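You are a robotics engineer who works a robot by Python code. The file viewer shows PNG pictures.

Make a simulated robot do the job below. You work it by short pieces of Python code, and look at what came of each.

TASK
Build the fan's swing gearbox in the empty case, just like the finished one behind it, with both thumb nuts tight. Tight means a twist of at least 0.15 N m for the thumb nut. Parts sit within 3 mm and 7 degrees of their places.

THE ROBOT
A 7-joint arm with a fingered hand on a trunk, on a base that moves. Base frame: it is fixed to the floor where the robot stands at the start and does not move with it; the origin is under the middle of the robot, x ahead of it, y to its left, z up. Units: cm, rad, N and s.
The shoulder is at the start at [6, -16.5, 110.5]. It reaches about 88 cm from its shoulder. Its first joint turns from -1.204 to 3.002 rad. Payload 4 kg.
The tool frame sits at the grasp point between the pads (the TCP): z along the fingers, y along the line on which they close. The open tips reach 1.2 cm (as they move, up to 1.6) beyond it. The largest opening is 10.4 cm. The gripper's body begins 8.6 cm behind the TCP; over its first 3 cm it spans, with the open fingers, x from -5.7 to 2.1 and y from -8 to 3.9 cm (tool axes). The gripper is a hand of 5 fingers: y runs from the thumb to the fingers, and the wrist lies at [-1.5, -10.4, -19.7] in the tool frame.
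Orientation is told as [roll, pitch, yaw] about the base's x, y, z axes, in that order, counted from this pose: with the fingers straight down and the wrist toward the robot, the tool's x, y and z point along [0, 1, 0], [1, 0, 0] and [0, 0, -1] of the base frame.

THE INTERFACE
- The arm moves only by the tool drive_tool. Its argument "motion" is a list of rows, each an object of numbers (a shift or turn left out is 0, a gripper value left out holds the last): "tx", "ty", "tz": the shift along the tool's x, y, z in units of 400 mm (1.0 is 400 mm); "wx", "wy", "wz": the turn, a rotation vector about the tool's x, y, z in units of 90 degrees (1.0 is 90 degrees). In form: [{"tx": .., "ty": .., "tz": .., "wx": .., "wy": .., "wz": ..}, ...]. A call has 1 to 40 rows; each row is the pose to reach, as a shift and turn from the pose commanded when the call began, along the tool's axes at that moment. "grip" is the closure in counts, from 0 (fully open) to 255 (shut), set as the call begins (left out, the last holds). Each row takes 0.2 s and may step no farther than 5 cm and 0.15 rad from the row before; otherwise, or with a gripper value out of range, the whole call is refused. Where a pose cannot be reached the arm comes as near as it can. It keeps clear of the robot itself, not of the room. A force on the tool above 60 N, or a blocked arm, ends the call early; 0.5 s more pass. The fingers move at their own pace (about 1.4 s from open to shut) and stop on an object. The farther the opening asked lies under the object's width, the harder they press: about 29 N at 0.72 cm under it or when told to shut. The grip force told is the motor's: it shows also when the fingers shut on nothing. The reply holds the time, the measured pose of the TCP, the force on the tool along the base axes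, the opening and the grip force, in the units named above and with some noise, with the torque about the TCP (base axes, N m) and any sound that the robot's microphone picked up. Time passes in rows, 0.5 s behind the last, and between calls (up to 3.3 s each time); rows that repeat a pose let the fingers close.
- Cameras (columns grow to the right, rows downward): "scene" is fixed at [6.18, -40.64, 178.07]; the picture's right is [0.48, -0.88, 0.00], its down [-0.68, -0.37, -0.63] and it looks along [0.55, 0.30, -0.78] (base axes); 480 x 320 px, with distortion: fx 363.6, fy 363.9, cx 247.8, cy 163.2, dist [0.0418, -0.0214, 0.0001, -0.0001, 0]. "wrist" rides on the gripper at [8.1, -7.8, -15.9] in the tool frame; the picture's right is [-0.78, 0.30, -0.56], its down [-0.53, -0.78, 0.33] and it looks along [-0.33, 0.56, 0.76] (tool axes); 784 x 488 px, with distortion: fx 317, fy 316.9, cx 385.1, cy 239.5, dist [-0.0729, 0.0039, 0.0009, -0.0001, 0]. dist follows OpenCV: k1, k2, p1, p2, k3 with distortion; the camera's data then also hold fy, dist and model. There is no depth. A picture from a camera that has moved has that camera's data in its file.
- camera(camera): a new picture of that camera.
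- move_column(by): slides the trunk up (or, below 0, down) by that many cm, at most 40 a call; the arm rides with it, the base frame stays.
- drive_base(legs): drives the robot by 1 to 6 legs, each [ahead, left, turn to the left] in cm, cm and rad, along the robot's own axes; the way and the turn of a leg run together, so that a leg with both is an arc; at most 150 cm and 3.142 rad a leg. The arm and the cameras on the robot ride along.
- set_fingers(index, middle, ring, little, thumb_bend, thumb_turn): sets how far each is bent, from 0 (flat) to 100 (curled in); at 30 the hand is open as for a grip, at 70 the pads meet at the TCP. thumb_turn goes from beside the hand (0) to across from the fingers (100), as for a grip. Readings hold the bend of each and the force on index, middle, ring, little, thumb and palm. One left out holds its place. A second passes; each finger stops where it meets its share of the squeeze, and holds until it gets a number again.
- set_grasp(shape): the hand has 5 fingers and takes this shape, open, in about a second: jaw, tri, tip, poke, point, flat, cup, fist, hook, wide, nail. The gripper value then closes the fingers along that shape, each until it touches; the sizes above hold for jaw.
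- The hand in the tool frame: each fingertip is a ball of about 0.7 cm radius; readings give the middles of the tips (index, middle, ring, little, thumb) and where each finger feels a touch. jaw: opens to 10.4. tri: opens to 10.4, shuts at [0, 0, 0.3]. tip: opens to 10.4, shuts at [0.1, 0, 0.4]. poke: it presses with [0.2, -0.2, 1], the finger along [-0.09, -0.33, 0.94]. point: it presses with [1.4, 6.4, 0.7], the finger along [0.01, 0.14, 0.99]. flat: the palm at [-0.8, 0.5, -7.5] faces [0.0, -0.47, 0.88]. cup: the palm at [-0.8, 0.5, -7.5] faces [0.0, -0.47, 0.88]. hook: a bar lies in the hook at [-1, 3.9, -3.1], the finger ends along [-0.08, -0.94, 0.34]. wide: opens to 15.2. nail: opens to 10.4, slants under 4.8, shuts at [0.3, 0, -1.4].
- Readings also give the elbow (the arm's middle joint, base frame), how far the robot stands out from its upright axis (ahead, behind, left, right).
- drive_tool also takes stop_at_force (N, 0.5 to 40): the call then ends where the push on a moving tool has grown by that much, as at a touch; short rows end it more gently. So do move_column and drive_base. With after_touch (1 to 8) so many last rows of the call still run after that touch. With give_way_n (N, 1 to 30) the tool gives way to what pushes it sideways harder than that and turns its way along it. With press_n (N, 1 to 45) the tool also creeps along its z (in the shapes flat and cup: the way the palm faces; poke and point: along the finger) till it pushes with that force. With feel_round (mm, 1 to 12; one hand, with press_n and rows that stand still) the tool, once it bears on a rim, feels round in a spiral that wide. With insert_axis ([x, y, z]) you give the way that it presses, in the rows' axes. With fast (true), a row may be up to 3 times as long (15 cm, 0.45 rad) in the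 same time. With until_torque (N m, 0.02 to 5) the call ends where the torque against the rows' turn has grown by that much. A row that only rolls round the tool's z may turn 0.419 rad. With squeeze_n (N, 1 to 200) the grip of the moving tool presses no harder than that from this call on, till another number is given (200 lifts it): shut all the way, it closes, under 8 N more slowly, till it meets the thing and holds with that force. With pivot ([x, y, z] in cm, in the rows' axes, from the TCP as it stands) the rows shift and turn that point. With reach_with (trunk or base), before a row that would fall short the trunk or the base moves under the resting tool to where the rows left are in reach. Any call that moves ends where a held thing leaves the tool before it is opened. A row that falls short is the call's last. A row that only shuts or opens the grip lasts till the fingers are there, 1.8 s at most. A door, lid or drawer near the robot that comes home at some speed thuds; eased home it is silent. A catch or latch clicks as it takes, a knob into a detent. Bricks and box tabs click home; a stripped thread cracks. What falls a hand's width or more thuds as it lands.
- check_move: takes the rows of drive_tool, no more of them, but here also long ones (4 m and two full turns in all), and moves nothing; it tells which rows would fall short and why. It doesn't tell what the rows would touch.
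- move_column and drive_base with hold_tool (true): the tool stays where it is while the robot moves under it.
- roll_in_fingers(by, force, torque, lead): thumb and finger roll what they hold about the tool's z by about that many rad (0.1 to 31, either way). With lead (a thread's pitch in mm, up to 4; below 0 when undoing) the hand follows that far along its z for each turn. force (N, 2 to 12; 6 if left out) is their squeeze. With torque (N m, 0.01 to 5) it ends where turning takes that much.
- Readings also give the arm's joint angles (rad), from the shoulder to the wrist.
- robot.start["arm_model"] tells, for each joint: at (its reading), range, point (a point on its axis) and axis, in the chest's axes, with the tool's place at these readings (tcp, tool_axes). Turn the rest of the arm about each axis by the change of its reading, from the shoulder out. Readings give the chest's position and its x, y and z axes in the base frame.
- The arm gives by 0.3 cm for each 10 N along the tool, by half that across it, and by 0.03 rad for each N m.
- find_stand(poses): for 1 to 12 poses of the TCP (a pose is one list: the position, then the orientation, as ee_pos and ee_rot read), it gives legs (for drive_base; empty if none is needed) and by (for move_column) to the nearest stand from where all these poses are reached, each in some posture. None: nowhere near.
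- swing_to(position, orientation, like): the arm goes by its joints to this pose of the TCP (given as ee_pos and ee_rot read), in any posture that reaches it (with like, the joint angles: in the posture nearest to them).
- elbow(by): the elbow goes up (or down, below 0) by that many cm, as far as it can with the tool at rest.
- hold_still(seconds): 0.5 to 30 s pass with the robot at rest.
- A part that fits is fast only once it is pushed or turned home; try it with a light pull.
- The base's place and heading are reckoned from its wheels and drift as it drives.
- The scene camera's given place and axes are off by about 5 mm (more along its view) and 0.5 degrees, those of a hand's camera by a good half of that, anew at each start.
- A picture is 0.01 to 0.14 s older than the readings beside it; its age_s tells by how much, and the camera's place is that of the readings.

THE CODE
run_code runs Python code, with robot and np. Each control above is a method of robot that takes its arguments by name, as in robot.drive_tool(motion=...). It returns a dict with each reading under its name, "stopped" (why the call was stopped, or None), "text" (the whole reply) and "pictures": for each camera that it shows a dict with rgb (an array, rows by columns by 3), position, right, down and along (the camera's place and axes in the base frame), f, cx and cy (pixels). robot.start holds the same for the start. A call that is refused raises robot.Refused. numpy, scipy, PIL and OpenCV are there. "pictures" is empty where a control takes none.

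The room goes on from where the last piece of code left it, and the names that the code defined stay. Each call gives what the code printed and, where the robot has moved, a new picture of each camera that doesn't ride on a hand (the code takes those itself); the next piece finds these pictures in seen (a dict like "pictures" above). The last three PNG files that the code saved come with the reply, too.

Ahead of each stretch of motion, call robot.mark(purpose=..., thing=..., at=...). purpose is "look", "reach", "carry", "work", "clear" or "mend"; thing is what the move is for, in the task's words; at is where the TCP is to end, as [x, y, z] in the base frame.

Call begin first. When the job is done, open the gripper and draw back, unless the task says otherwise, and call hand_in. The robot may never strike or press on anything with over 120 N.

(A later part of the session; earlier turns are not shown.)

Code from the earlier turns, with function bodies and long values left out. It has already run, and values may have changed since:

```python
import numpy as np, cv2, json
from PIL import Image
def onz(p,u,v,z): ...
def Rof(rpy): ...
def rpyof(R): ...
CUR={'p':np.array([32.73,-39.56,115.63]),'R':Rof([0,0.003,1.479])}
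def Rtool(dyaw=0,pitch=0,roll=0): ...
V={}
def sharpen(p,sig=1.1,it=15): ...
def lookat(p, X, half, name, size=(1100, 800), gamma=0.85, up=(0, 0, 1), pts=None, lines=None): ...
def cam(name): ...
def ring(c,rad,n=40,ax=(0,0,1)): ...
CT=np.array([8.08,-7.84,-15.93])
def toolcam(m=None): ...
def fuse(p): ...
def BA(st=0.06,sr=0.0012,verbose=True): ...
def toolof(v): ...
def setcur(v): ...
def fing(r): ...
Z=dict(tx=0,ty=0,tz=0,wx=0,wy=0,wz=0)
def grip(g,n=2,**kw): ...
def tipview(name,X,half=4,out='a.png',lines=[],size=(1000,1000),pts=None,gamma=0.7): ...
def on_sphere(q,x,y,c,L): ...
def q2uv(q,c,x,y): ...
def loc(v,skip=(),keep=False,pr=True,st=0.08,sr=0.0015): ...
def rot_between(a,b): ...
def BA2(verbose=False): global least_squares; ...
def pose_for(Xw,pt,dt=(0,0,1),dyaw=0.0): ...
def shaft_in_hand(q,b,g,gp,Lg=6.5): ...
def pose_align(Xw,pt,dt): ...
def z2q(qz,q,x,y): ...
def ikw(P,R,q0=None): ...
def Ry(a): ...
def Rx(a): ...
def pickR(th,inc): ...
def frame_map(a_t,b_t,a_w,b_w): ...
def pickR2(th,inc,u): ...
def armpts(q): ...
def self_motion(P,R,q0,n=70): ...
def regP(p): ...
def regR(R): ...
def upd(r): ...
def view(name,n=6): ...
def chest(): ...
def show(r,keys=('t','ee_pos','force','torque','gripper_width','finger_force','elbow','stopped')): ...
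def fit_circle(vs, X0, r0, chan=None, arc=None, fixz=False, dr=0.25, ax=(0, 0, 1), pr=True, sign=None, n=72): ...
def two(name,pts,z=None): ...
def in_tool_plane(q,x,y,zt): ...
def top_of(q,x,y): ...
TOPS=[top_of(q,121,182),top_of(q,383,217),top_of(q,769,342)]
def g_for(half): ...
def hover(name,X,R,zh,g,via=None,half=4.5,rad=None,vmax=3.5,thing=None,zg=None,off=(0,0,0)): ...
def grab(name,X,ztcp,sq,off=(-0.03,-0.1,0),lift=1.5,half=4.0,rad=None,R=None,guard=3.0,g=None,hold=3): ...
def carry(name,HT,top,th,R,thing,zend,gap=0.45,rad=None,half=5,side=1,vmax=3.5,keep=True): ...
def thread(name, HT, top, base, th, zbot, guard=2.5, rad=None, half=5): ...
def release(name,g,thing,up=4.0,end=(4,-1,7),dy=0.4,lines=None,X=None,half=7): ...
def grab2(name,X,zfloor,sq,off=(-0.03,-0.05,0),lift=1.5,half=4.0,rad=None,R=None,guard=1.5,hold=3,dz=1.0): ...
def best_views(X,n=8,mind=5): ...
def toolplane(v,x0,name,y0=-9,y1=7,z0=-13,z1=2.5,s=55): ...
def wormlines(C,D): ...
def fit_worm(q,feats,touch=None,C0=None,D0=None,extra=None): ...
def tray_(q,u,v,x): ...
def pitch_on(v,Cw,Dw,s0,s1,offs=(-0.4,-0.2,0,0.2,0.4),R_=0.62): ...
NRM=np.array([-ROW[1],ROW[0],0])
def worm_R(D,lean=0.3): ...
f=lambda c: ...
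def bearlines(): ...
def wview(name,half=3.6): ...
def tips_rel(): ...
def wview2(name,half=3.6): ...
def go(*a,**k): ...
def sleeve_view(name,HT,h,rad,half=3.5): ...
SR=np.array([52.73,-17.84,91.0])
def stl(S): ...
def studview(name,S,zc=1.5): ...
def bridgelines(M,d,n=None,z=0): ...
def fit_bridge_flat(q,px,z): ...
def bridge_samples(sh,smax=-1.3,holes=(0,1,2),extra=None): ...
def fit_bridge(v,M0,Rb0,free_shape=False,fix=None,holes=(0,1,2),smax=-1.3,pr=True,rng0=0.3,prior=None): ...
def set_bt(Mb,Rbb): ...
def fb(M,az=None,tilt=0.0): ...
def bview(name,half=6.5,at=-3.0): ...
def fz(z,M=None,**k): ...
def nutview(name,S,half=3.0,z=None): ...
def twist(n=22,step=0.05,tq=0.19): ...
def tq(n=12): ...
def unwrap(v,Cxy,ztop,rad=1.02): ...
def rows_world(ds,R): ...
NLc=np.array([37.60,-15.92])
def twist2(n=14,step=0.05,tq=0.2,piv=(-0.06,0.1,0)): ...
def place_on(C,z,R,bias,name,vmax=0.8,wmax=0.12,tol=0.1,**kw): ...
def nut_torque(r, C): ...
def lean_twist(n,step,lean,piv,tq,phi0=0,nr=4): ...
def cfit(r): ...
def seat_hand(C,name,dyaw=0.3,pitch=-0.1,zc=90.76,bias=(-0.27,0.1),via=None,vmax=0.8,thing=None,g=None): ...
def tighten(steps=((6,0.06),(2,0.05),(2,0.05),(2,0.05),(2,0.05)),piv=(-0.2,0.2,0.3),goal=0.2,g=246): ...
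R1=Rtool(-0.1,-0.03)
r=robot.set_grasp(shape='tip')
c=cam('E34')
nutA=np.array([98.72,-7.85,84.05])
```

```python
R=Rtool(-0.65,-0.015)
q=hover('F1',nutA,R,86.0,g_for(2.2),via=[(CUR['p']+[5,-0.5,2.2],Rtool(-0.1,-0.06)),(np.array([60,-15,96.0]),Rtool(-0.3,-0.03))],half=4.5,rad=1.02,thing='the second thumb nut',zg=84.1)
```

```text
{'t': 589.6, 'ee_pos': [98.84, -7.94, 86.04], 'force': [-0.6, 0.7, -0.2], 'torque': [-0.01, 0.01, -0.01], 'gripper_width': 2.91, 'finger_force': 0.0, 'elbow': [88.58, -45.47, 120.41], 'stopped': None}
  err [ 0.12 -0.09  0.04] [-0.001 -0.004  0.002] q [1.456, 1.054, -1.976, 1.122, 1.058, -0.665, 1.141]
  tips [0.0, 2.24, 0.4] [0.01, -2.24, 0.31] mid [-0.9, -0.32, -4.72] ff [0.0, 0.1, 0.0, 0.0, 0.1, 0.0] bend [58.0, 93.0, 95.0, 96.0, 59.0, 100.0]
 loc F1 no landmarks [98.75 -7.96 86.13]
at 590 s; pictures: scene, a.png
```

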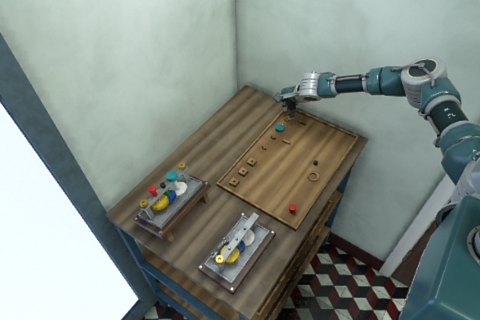

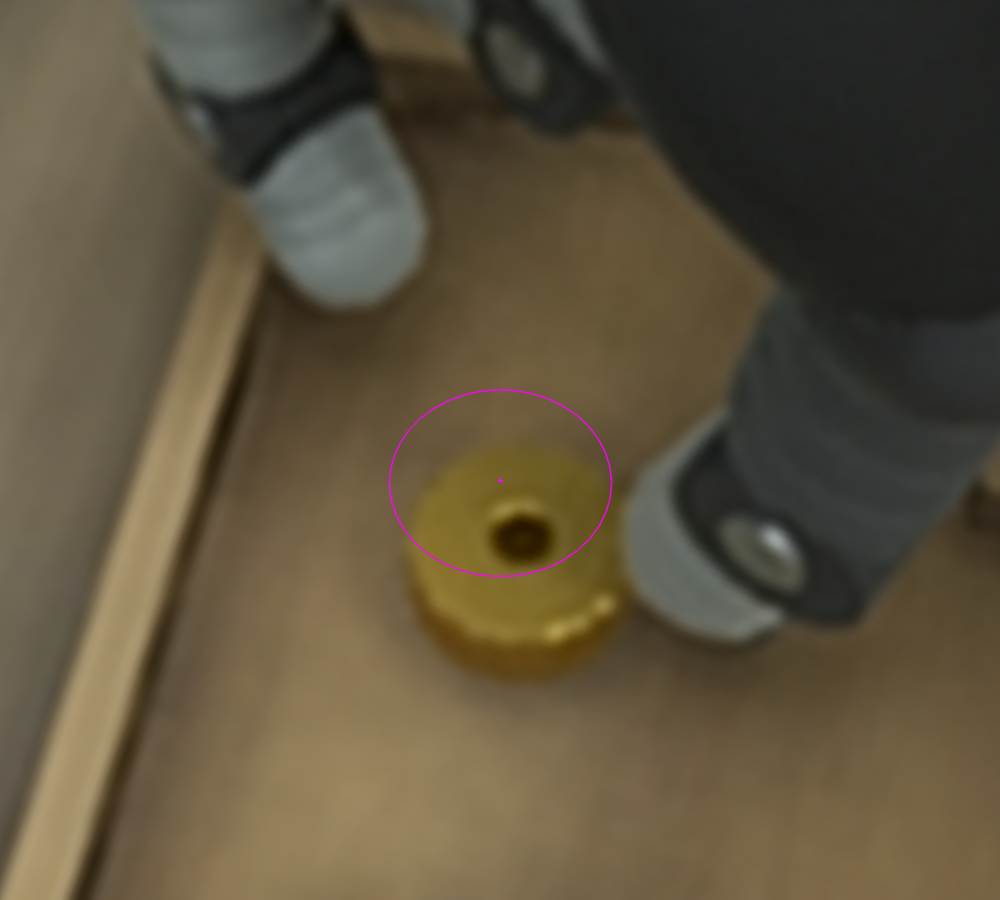

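```python
X=onz(q,522,537,84.03); print(X)
c=cam('F1')
q1=lookat(sharpen(c,1,6),X,2.2,None,(700,700),0.7,pts=[X],lines=[ring(X,1.02),ring(X-[0,0,0.8],1.02),ring(X,0.27)])
q2=lookat(sharpen(c,1,6),[92.86,-7.8,84.1],4,None,(700,700),0.7,pts=[[92.86,-7.8,84.1]],lines=[ring([92.86,-7.8,84.1],1.55)])
Image.fromarray(np.hstack([q1['drawn'],q2['drawn']])).save('a.png')
```

```text
[98.13363022 -8.08463545 84.03      ]
at 590 s; pictures: a.png
```

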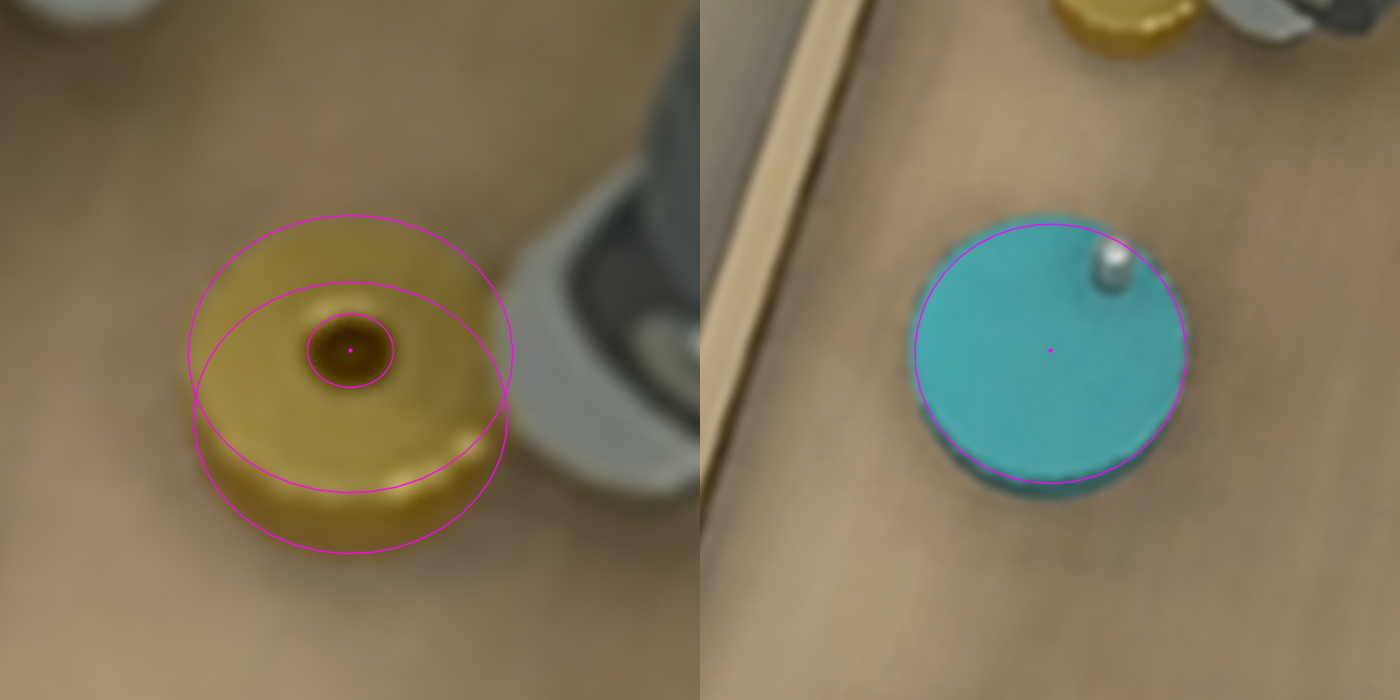

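```python
nutA=X.copy(); robot.mark(purpose='reach',thing='the second thumb nut',at=[round(X[0],1),round(X[1],1),84.1])
R=CUR['R']; G=np.array([X[0],X[1],84.12])-R@np.array([0.03,-0.08,0])
r=go([(G+[0,0,1.3],R),(G+[0,0,0.6],R),(G,R)],vmax=0.5,stop_at_force=3.0); fing(r); print(r.get('touch'))
p=view('F2',8); loc('F2'); c=cam('F2')
q=lookat(sharpen(c,1,6),X,2.5,'a.png',(900,900),0.7,pts=[X],lines=[ring(X,1.02),ring(X-[0,0,0.8],1.02),ring(X,0.27)])
print('nut in tool',np.round(CUR['R'].T@(X-CUR['p']),2))
```

```text
{'t': 591.2, 'ee_pos': [98.34, -7.93, 84.2], 'force': [0.8, -0.5, -0.3], 'torque': [-0.02, 0.02, 0.0], 'gripper_width': 2.91, 'finger_force': 0.1, 'elbow': [88.15, -44.93, 119.55], 'stopped': None}
  err [0.13 0.12 0.08] [-0.     0.    -0.002] q [1.41, 1.031, -1.972, 1.105, 1.025, -0.641, 1.189]
  tips [0.0, 2.24, 0.4] [0.01, -2.24, 0.31] mid [-0.9, -0.32, -4.72] ff [0.0, 0.0, 0.0, 0.0, 0.1, 0.1] bend [58.0, 93.0, 95.0, 96.0, 59.0, 100.0]
None
 loc F2 no landmarks [98.25 -7.98 84.18]
nut in tool [ 0.01 -0.16  0.15]
at 591 s; pictures: scene, a.png
```

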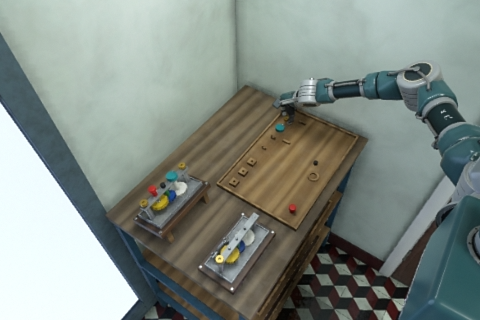

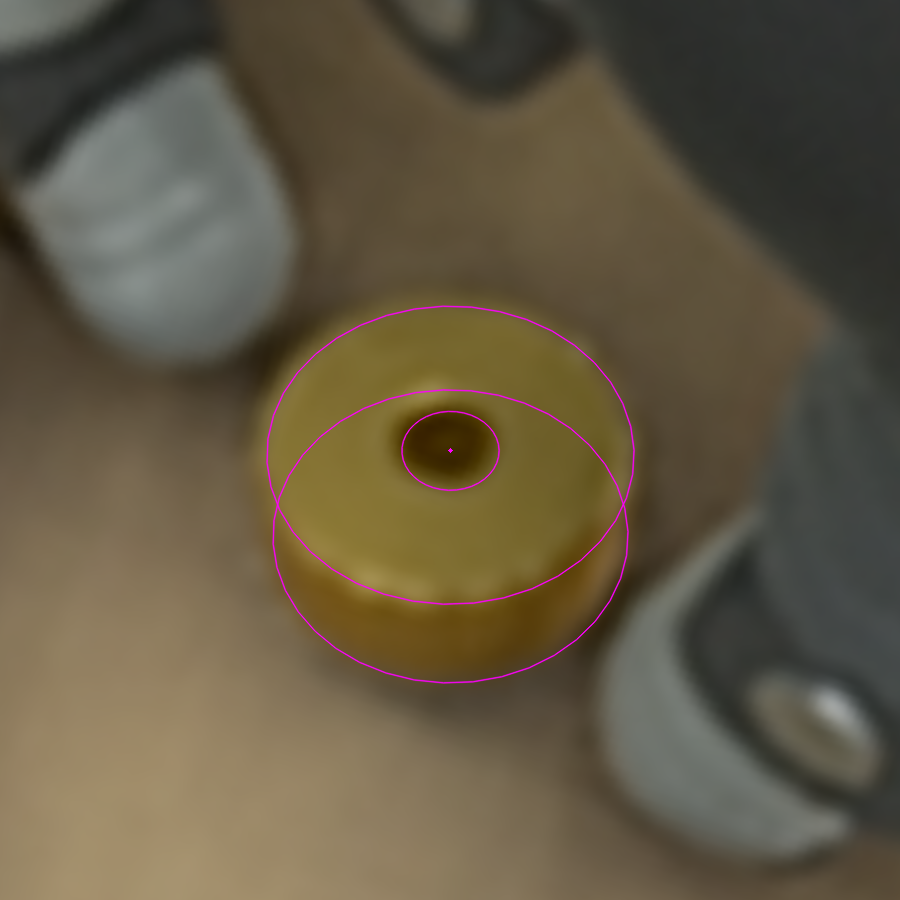

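```python
r=robot.drive_tool(motion=[dict(tz=0.12/40)]*3,grip=255,squeeze_n=5.0); upd(r); show(r); fing(r); print(r.get('touch'))
r=go([(CUR['p']+[0,0,1.5],CUR['R'])],vmax=0.8,quiet=True); fing(r); print(r.get('touch'),r['stopped'])
p=view('F3',12); loc('F3'); c=cam('F3')
HT=np.array([0.03,-0.08,0.0]); Hw=CUR['p']+CUR['R']@HT
q=lookat(sharpen(c,1,6),Hw,2.5,'a.png',(900,900),0.7,pts=[Hw],lines=[ring(Hw,1.02),ring(Hw-[0,0,0.8],1.02),ring(Hw,0.27)])
```

```text
{'t': 592.3, 'ee_pos': [98.21, -7.93, 84.05], 'force': [0.1, -0.3, 0.2], 'torque': [-0.01, -0.03, -0.03], 'gripper_width': 1.58, 'finger_force': 5.0, 'elbow': [88.16, -45.14, 119.48], 'stopped': None}
  tips [0.01, 1.51, 0.4] [0.07, -1.61, 0.34] mid [-0.87, -0.41, -4.94] ff [4.7, 0.0, 0.0, 0.0, 5.1, 0.0] bend [63.0, 94.0, 96.0, 97.0, 64.0, 100.0]
[[0.18, 0.99, 0.39], None, None, None, [-0.04, -1.1, 0.51]]
  tips [-0.01, 1.42, 0.44] [-0.03, -1.66, 0.4] mid [-0.85, -0.13, -5.74] ff [5.5, 0.0, 0.1, 0.0, 5.6, 0.0] bend [63.0, 100.0, 100.0, 100.0, 65.0, 100.0]
[[0.08, 1.04, 0.4], None, None, None, [-0.06, -1.12, 0.41]] None
 loc F3 no landmarks [98.18 -7.98 85.64]
at 593 s; pictures: scene, a.png
```

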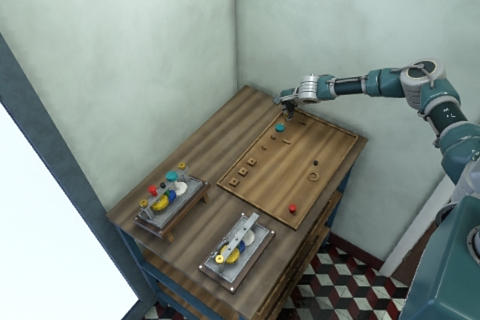

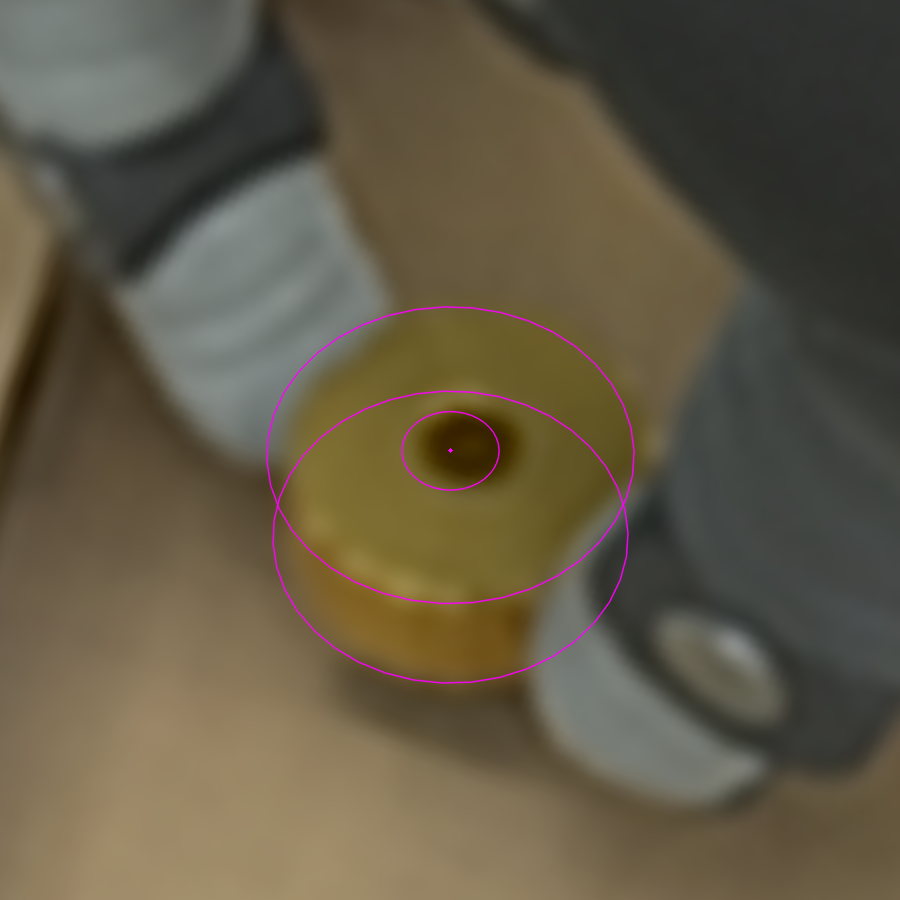

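```python
HT=in_tool_plane(q,467,447,0.0); print(HT)
CUR['thing']='the second thumb nut'
SRc=np.array([SR[0],SR[1],91.15])+0.05*np.array([NRM[0],NRM[1],0]); print(SR,SRc)
q=carry('F4',HT,SRc+[0,0,0.1],1.2,Rtool(0.15,-0.015),'the second thumb nut',91.2,gap=0.35,rad=1.02)
q=nutview('F5',SRc)
```

```text
[-0.05172016 -0.13197485  0.        ]
[ 52.73 -17.84  91.  ] [ 52.73623374 -17.79039012  91.15      ]
{'t': 597.6, 'ee_pos': [52.81, -17.53, 92.88], 'force': [-0.1, 0.2, -0.1], 'torque': [0.0, 0.02, 0.01], 'gripper_width': 1.5, 'finger_force': 4.8, 'elbow': [84.14, -39.16, 119.21], 'stopped': None}
  err [ 0.13  0.13 -0.02] [ 0.003  0.002 -0.002] q [1.408, 0.826, -1.758, 2.166, 0.635, -1.21, 1.414]
  tips [0.04, 1.5, 0.38] [0.03, -1.63, 0.35] mid [-0.85, -0.13, -5.74] ff [5.7, 0.0, 0.0, 0.0, 5.7, 0.1] bend [63.0, 100.0, 100.0, 100.0, 64.0, 100.0]
[[0.02, 0.97, 0.41], None, None, None, [0.07, -0.95, 0.38]]
 loc F4 [ 52.7  -17.53  92.88] vs reading [-0.11 -0.    0.  ] [ 0.0036 -0.0168  1.6294] {'cFL': 0.0, 'cFR': 0.0}
hole top [ 52.76 -17.66  92.88] target [ 52.74 -17.79  91.25]
 loc F5 [ 52.7  -17.53  92.88] vs reading [-0.11 -0.    0.  ] [ 0.0036 -0.0168  1.6294] {'cFL': 0.0, 'cFR': 0.0}
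top [ 52.76 -17.66  92.88] off [0.02 0.13]
at 598 s; pictures: scene, a.png
```

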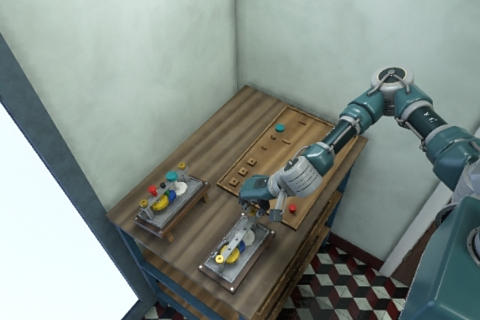

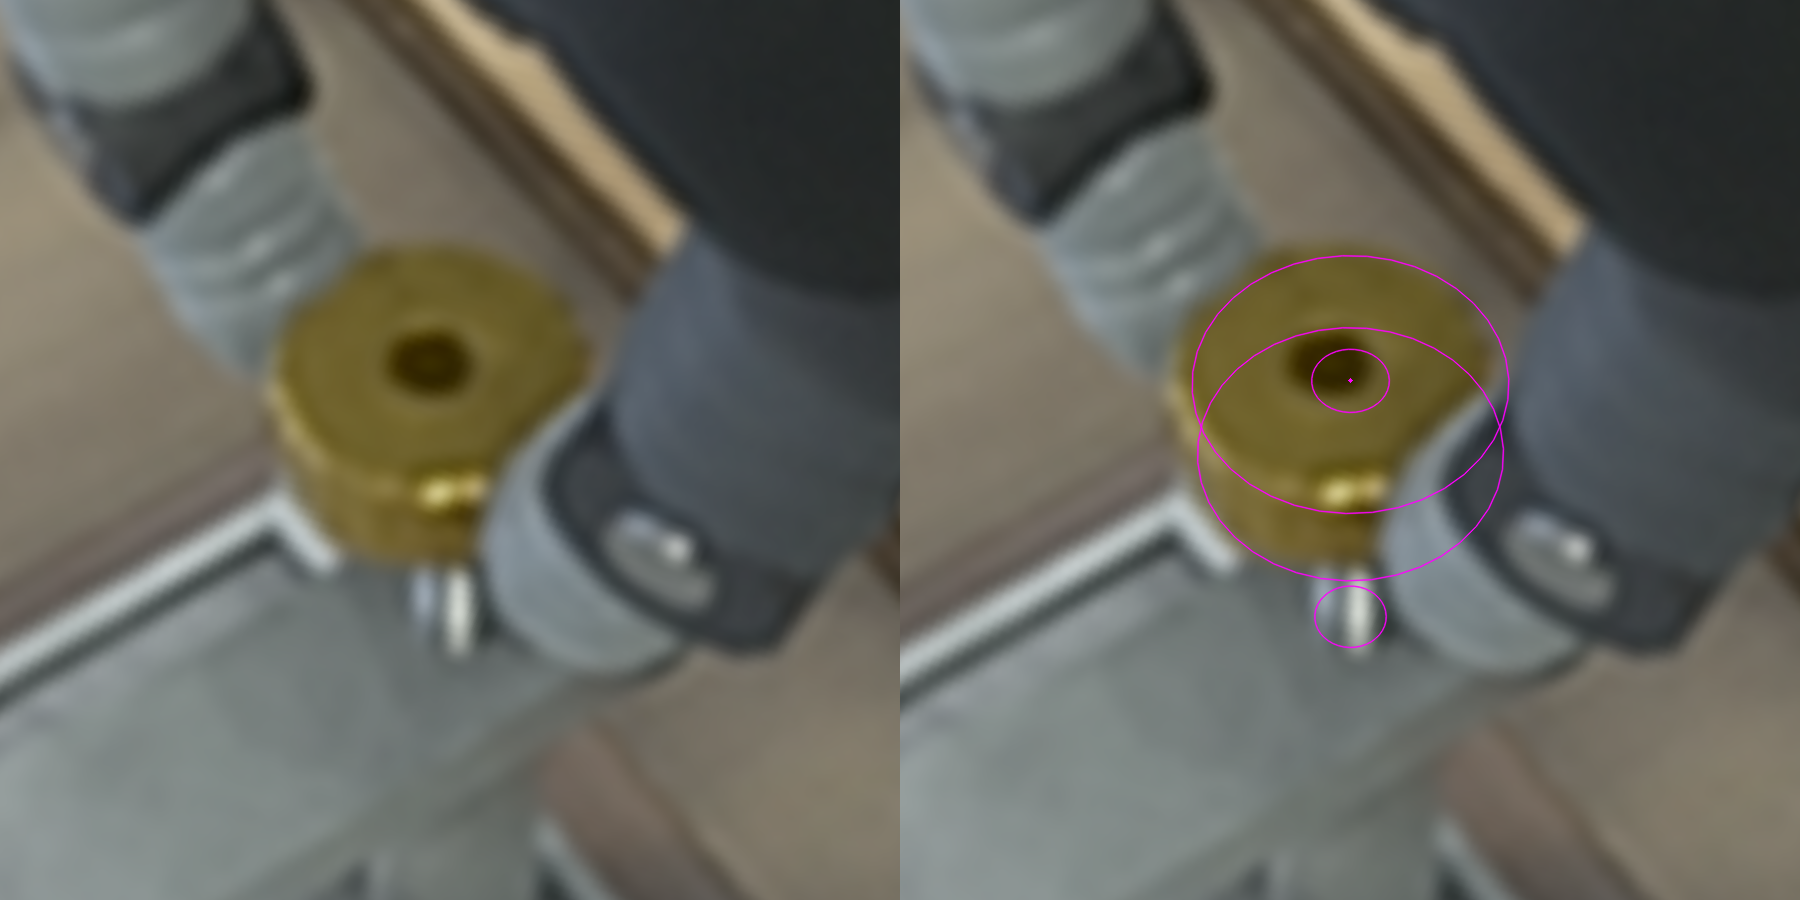

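```python
HT=in_tool_plane(q,429,362,0.0); print(HT)
R=CUR['R']; robot.mark(purpose='work',thing=CUR['thing'],at=np.round(np.r_[SRc[:2],91.2]-R@HT,1).tolist())
f=lambda z:(np.r_[SRc[:2],z]-R@HT,R)
r=go([f(92.7),f(92.4)],vmax=0.25,ease=False,stop_at_force=2.5); fing(r)
q=nutview('F6',SRc)
```

```text
[-0.0299271  -0.06310073  0.        ]
{'t': 598.5, 'ee_pos': [52.78, -17.63, 92.46], 'force': [0.0, 0.0, -0.5], 'torque': [0.02, -0.02, 0.03], 'gripper_width': 1.5, 'finger_force': 5.1, 'elbow': [84.0, -39.06, 118.88], 'stopped': None}
  err [0.08 0.1  0.06] [-0.001 -0.002 -0.001] q [1.398, 0.824, -1.761, 2.168, 0.621, -1.21, 1.421]
  tips [0.04, 1.5, 0.38] [0.03, -1.63, 0.35] mid [-0.85, -0.13, -5.74] ff [5.7, 0.0, 0.0, 0.0, 5.8, 0.1] bend [63.0, 100.0, 100.0, 100.0, 64.0, 100.0]
 loc F6 [ 52.63 -17.73  92.45] vs reading [-0.15 -0.1  -0.01] [ 0.0032 -0.0161  1.6294] {'cFL': 0.1, 'cFR': 0.1}
top [ 52.67 -17.79  92.45] off [-0.07 -0.  ]
at 599 s; pictures: scene, a.png
```

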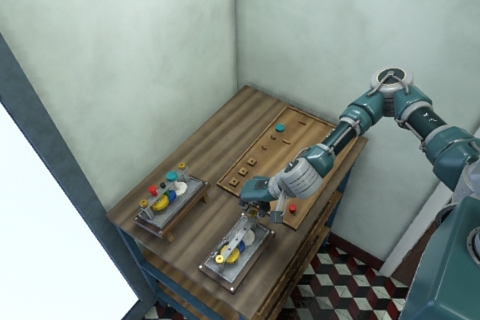

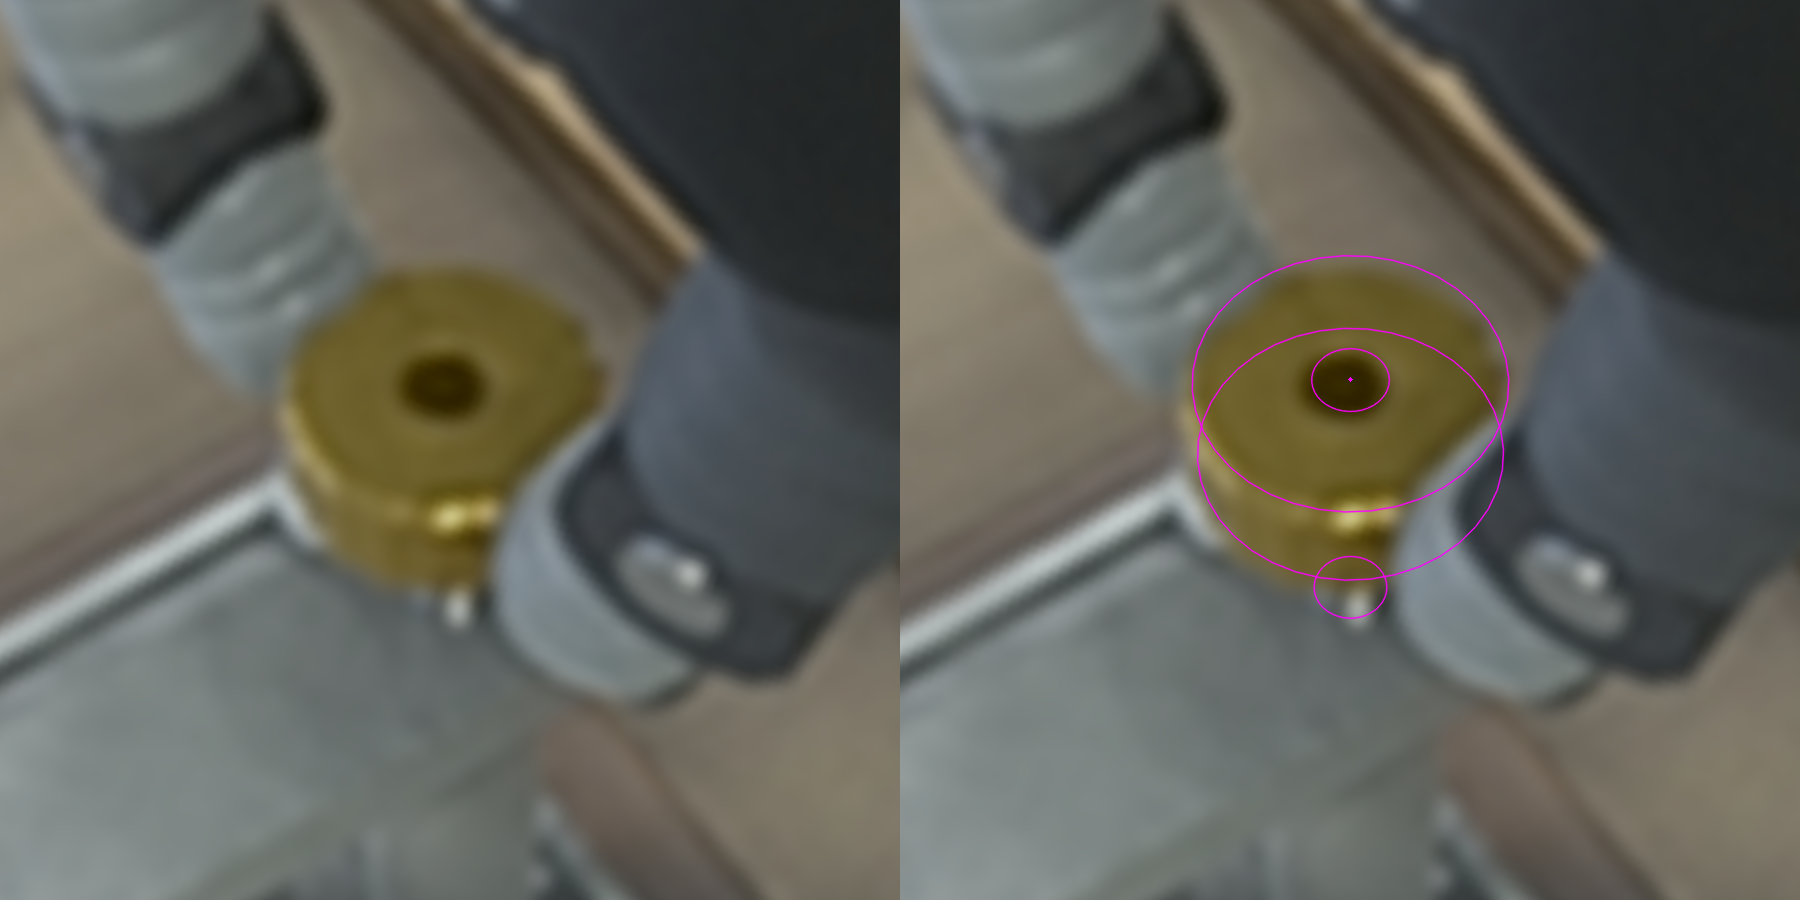

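```python
SRc[:2]=[52.70,-17.81]
f=lambda z:(np.r_[SRc[:2],z]-R@HT,R)
r=go([f(92.2),f(91.58)],vmax=0.16,ease=False,stop_at_force=2.5); fing(r); print(r.get('touch'))
q=nutview('F7',SRc)
```

```text
{'t': 600.7, 'ee_pos': [52.77, -17.71, 91.55], 'force': [-2.3, 1.0, -0.7], 'torque': [-0.01, 0.05, -0.01], 'gripper_width': 1.36, 'finger_force': 5.0, 'elbow': [84.17, -39.31, 118.5], 'stopped': "stopped in row 6: the force on the tool changed by as much as was asked; the commanded pose now lies on the row's line, as far along as the tool got"}
  err [ 0.1   0.04 -0.03] [-0.001  0.001 -0.   ] q [1.379, 0.827, -1.768, 2.161, 0.597, -1.199, 1.424]
  tips [0.02, 1.49, 0.5] [0.03, -1.63, 0.35] mid [-0.85, -0.13, -5.74] ff [5.7, 0.1, 0.0, 0.0, 4.8, 0.0] bend [63.0, 100.0, 100.0, 100.0, 64.0, 100.0]
[[0.14, 0.96, 0.49], None, None, None, [-0.02, -0.93, 0.27]]
 loc F7 [ 52.74 -17.77  91.61] vs reading [-0.03 -0.06  0.06] [ 0.0045 -0.017   1.6304] {'cFL': 0.0, 'cFR': 0.0}
top [ 52.78 -17.83  91.61] off [ 0.08 -0.02]
at 601 s; pictures: scene, a.png
```

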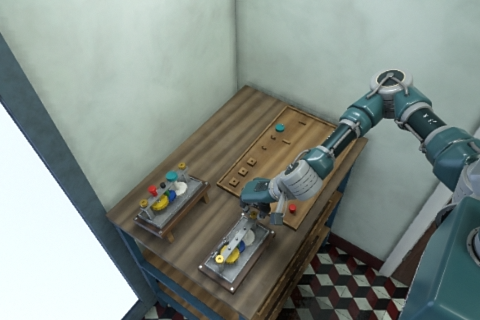

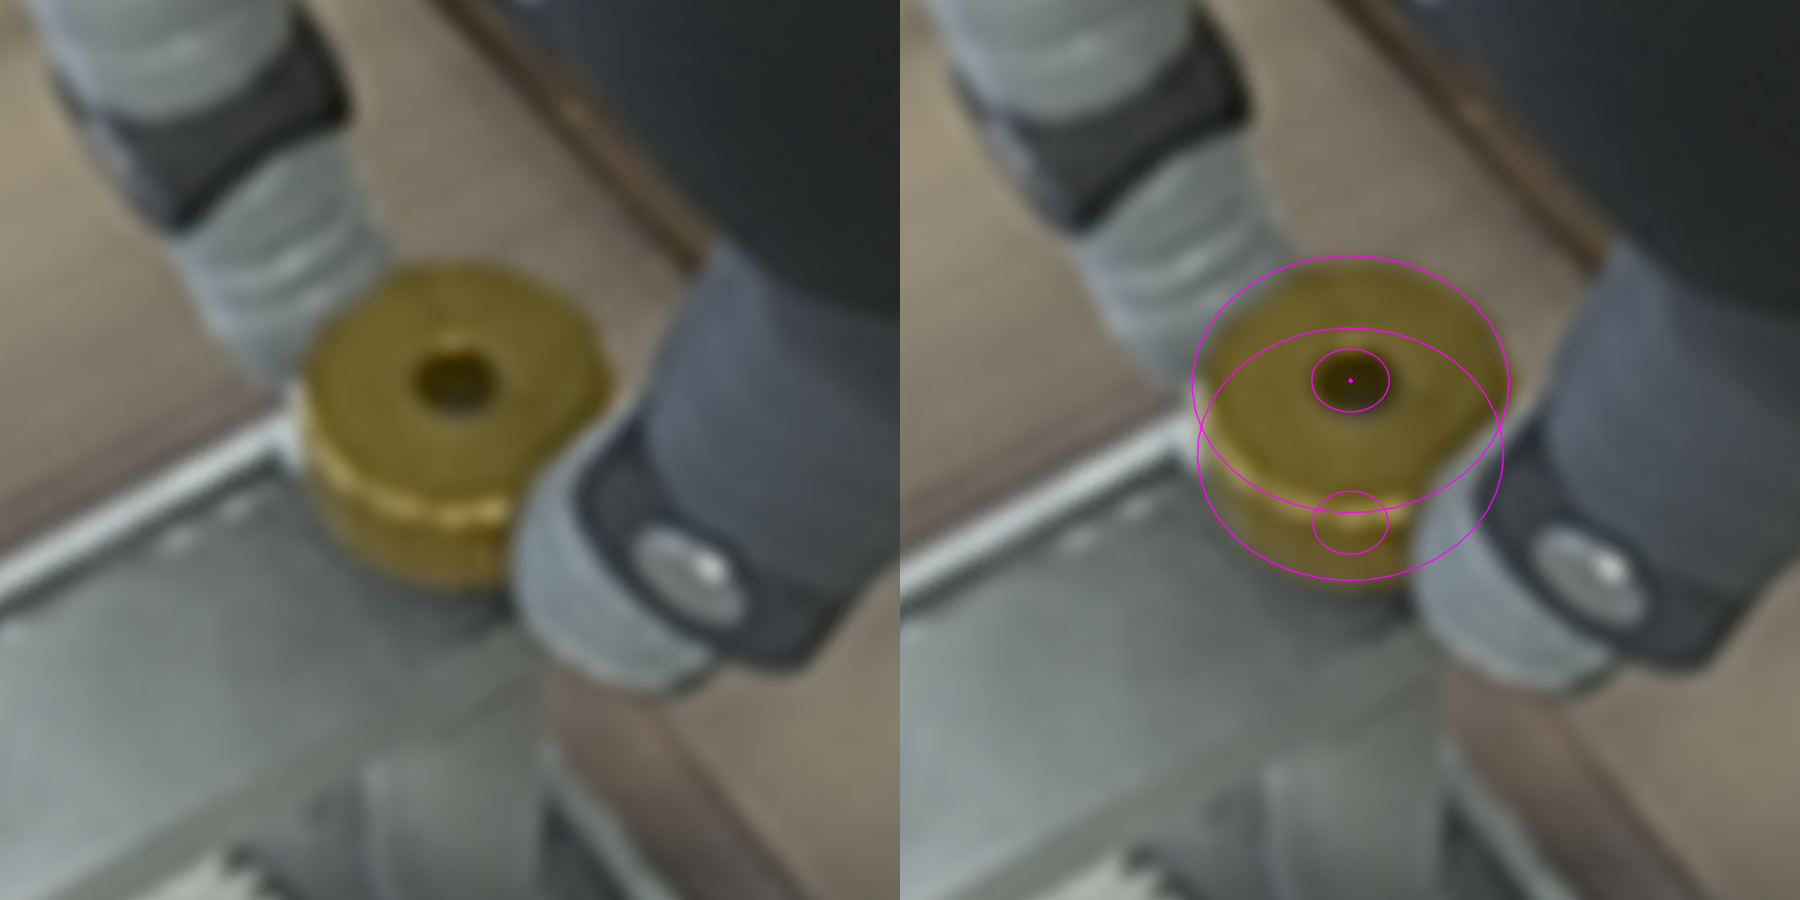

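```python
r=robot.roll_in_fingers(by=13,lead=1.1,torque=0.2,force=6); upd(r); print(r['text'])
q=nutview('F8',SRc,z=91.37)
```

```text
t: 634.8
ee_pos: [52.75, -17.77, 91.48]
ee_rot: [0.005, -0.015, 1.628]
force: [-0.5, -0.5, -1.1]
torque: [0.0, 0.0, 0.01]
gripper_width: 2.12
finger_force: 0.1
shape: tip
bend: [61.0, 94.0, 97.0, 98.0, 63.0, 100.0]
finger forces: [0.0, 0.1, 0.1, 0.0, 0.0, 0.0]
fingertips: [[0.59, 1.71, 0.43], [-0.88, -0.32, -5.01], [-2.54, -0.53, -5.87], [-3.59, -0.66, -6.38], [-0.61, -1.92, 0.3]]
joint angles: [1.375, 0.827, -1.768, 2.159, 0.593, -1.196, 1.424]
elbow: [83.97, -39.51, 118.18]
trunk travel left (down, up): [-72.9, 18.1]
robot x, y, heading: [41.49, -65.44, 1.477]
stands out: [52.8, 24.0, 24.0, 47.4]
chest position: [41.65, -65.1, 123.4]
chest axes: [[0.0935, 0.9956, -0.0024], [-0.9956, 0.0935, 0.0025], [0.0027, 0.0021, 1.0]]
stops so far: 1
fingers rolled: 13.003
strokes: 17
 loc F8 [ 52.84 -17.78  91.43] vs reading [ 0.09 -0.01 -0.05] [ 0.0042 -0.0152  1.63  ] {'cFL': 0.0, 'cFR': 0.1, 'mFR': 0.1}
top [ 52.87 -17.84  91.43] off [ 0.17 -0.03]
at 635 s; pictures: scene, a.png
```

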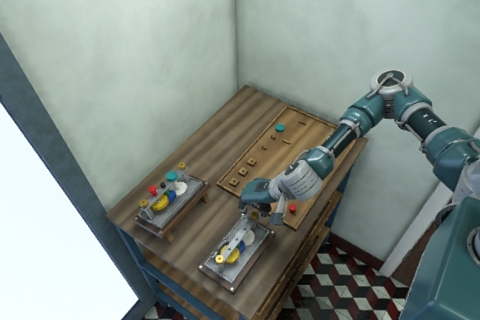

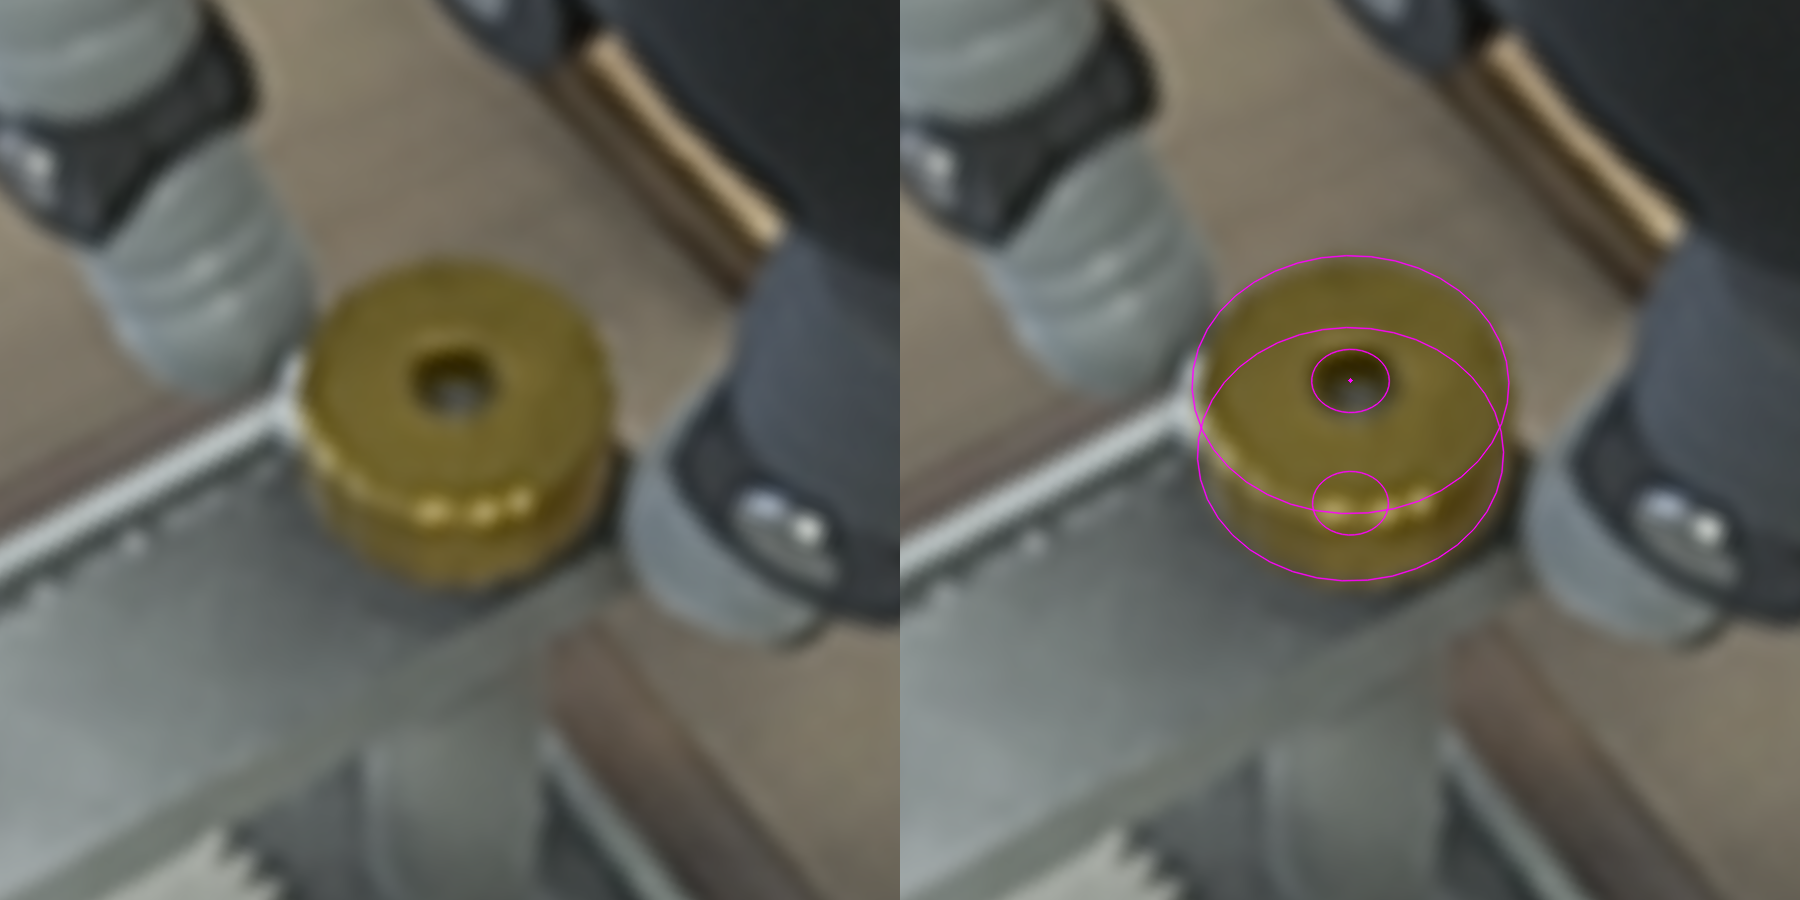

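```python
r=robot.roll_in_fingers(by=13,lead=1.1,torque=0.2,force=6); upd(r); print(r['text'])
q=nutview('F9',SRc,z=91.15)
```

```text
t: 695.6
ee_pos: [54.11, -16.37, 91.41]
ee_rot: [-0.009, -0.021, 1.936]
force: [0.2, 0.1, -0.7]
torque: [-0.02, -0.01, -0.02]
gripper_width: 3.91
finger_force: 0.1
shape: tip
bend: [55.0, 93.0, 95.0, 96.0, 54.0, 100.0]
finger forces: [0.0, 0.1, 0.0, 0.0, 0.0, 0.1]
fingertips: [[0.1, 2.58, 0.37], [-0.82, -0.4, -4.65], [-2.51, -0.64, -5.46], [-3.55, -0.82, -6.25], [-0.01, -2.7, 0.25]]
joint angles: [1.361, 0.916, -1.726, 2.084, 0.73, -0.925, 0.993]
elbow: [85.94, -41.76, 118.48]
trunk travel left (down, up): [-72.7, 18.3]
robot x, y, heading: [41.49, -65.44, 1.477]
stands out: [54.9, 24.0, 24.0, 49.3]
chest position: [41.73, -65.15, 123.28]
chest axes: [[0.0934, 0.9956, -0.0024], [-0.9956, 0.0934, 0.0027], [0.0029, 0.0021, 1.0]]
stops so far: 1
fingers rolled: 7.924
strokes: 11
stopped: it turns too hard, or the strokes slip, at about 0.15 N m
 loc F9 [ 54.09 -16.37  91.39] vs reading [-0.02 -0.   -0.02] [-0.0068 -0.0199  1.9386] {'cFL': 0.0, 'cFR': 0.1, 's3b': 0.1}
top [ 54.14 -16.42  91.39] off [1.44 1.39]
at 696 s; pictures: scene, a.png
```

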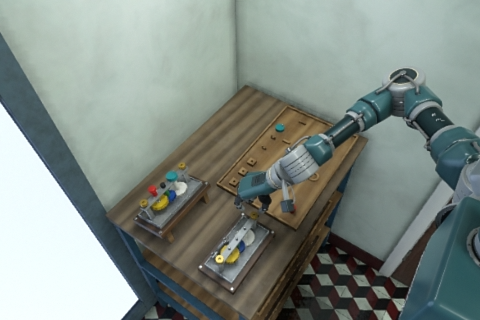

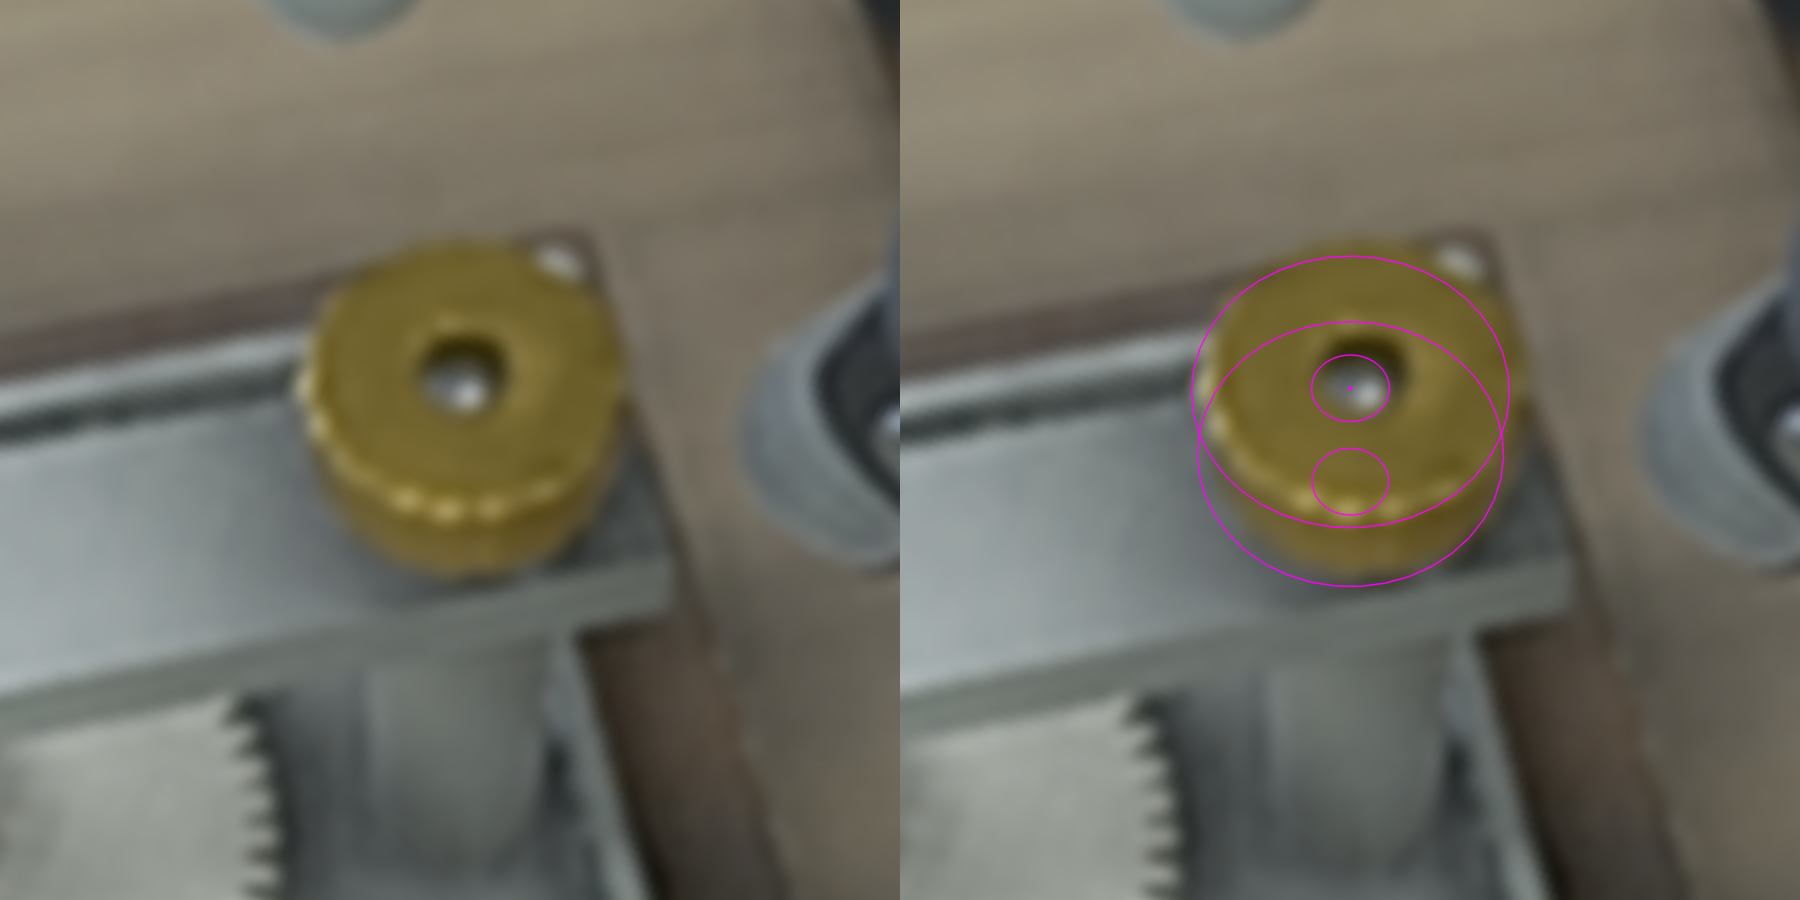

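```python
NRc=np.array([52.77,-17.78])
R=Rtool(0.3,-0.01); G=np.r_[NRc,91.19]-R@np.array([-0.05,0.03,0])
robot.mark(purpose='work',thing='the second thumb nut',at=np.round(G,1).tolist())
r=robot.set_grasp(shape='tri'); upd(r); fing(r); p=view('F10',6); loc('F10')
r=go([(G+[0.15,0.15,0.2],R),(G,R)],vmax=0.6,wmax=0.1,hold=1,grip=g_for(2.5)); fing(r); print(r.get('touch'))
p=view('F11',12); loc('F11'); c=cam('F11')
print('nut in tool',np.round(CUR['R'].T@(np.r_[NRc,90.75]-CUR['p']),2))
T=np.r_[NRc,91.15]
q=lookat(sharpen(c,1,6),T,2.5,'a.png',(900,900),0.7,pts=[T],lines=[ring(T,1.02),ring(T-[0,0,0.8],1.02),ring(T,0.27)])
```

```text
tips [0.72, 5.83, 0.3] [-0.04, -5.93, 0.21] mid [-0.92, 5.33, 0.32] ff [0.0, 0.1, 0.0, 0.1, 0.1, 0.0] bend [30.0, 35.0, 95.0, 96.0, 33.0, 97.0]
 loc F10 [ 54.07 -16.39  91.41] vs reading [-0.04 -0.01 -0.  ] [-0.0081 -0.0207  1.9362] {'cFL': 0.1, 'cFR': 0.1}
{'t': 698.3, 'ee_pos': [52.81, -17.89, 91.27], 'force': [0.5, 0.5, 0.6], 'torque': [0.02, -0.04, 0.03], 'gripper_width': 3.61, 'finger_force': 0.1, 'elbow': [85.02, -40.68, 117.62], 'stopped': None}
  err [ 0.08 -0.07  0.08] [ 0.001 -0.009  0.004] q [1.33, 0.862, -1.717, 2.142, 0.627, -1.096, 1.225]
  tips [0.83, 2.53, 0.38] [-0.08, -2.58, 0.32] mid [-0.95, 2.5, 0.36] ff [0.0, 0.0, 0.0, 0.0, 0.0, 0.0] bend [56.0, 56.0, 95.0, 96.0, 56.0, 100.0]
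None
 loc F11 [ 52.7  -17.82  91.16] vs reading [-0.11  0.07 -0.11] [-0.0076 -0.01    1.7826] {'cFL': 0.0, 'cFR': 0.0}
nut in tool [-0.07  0.02  0.41]
at 698 s; pictures: scene, a.png
```

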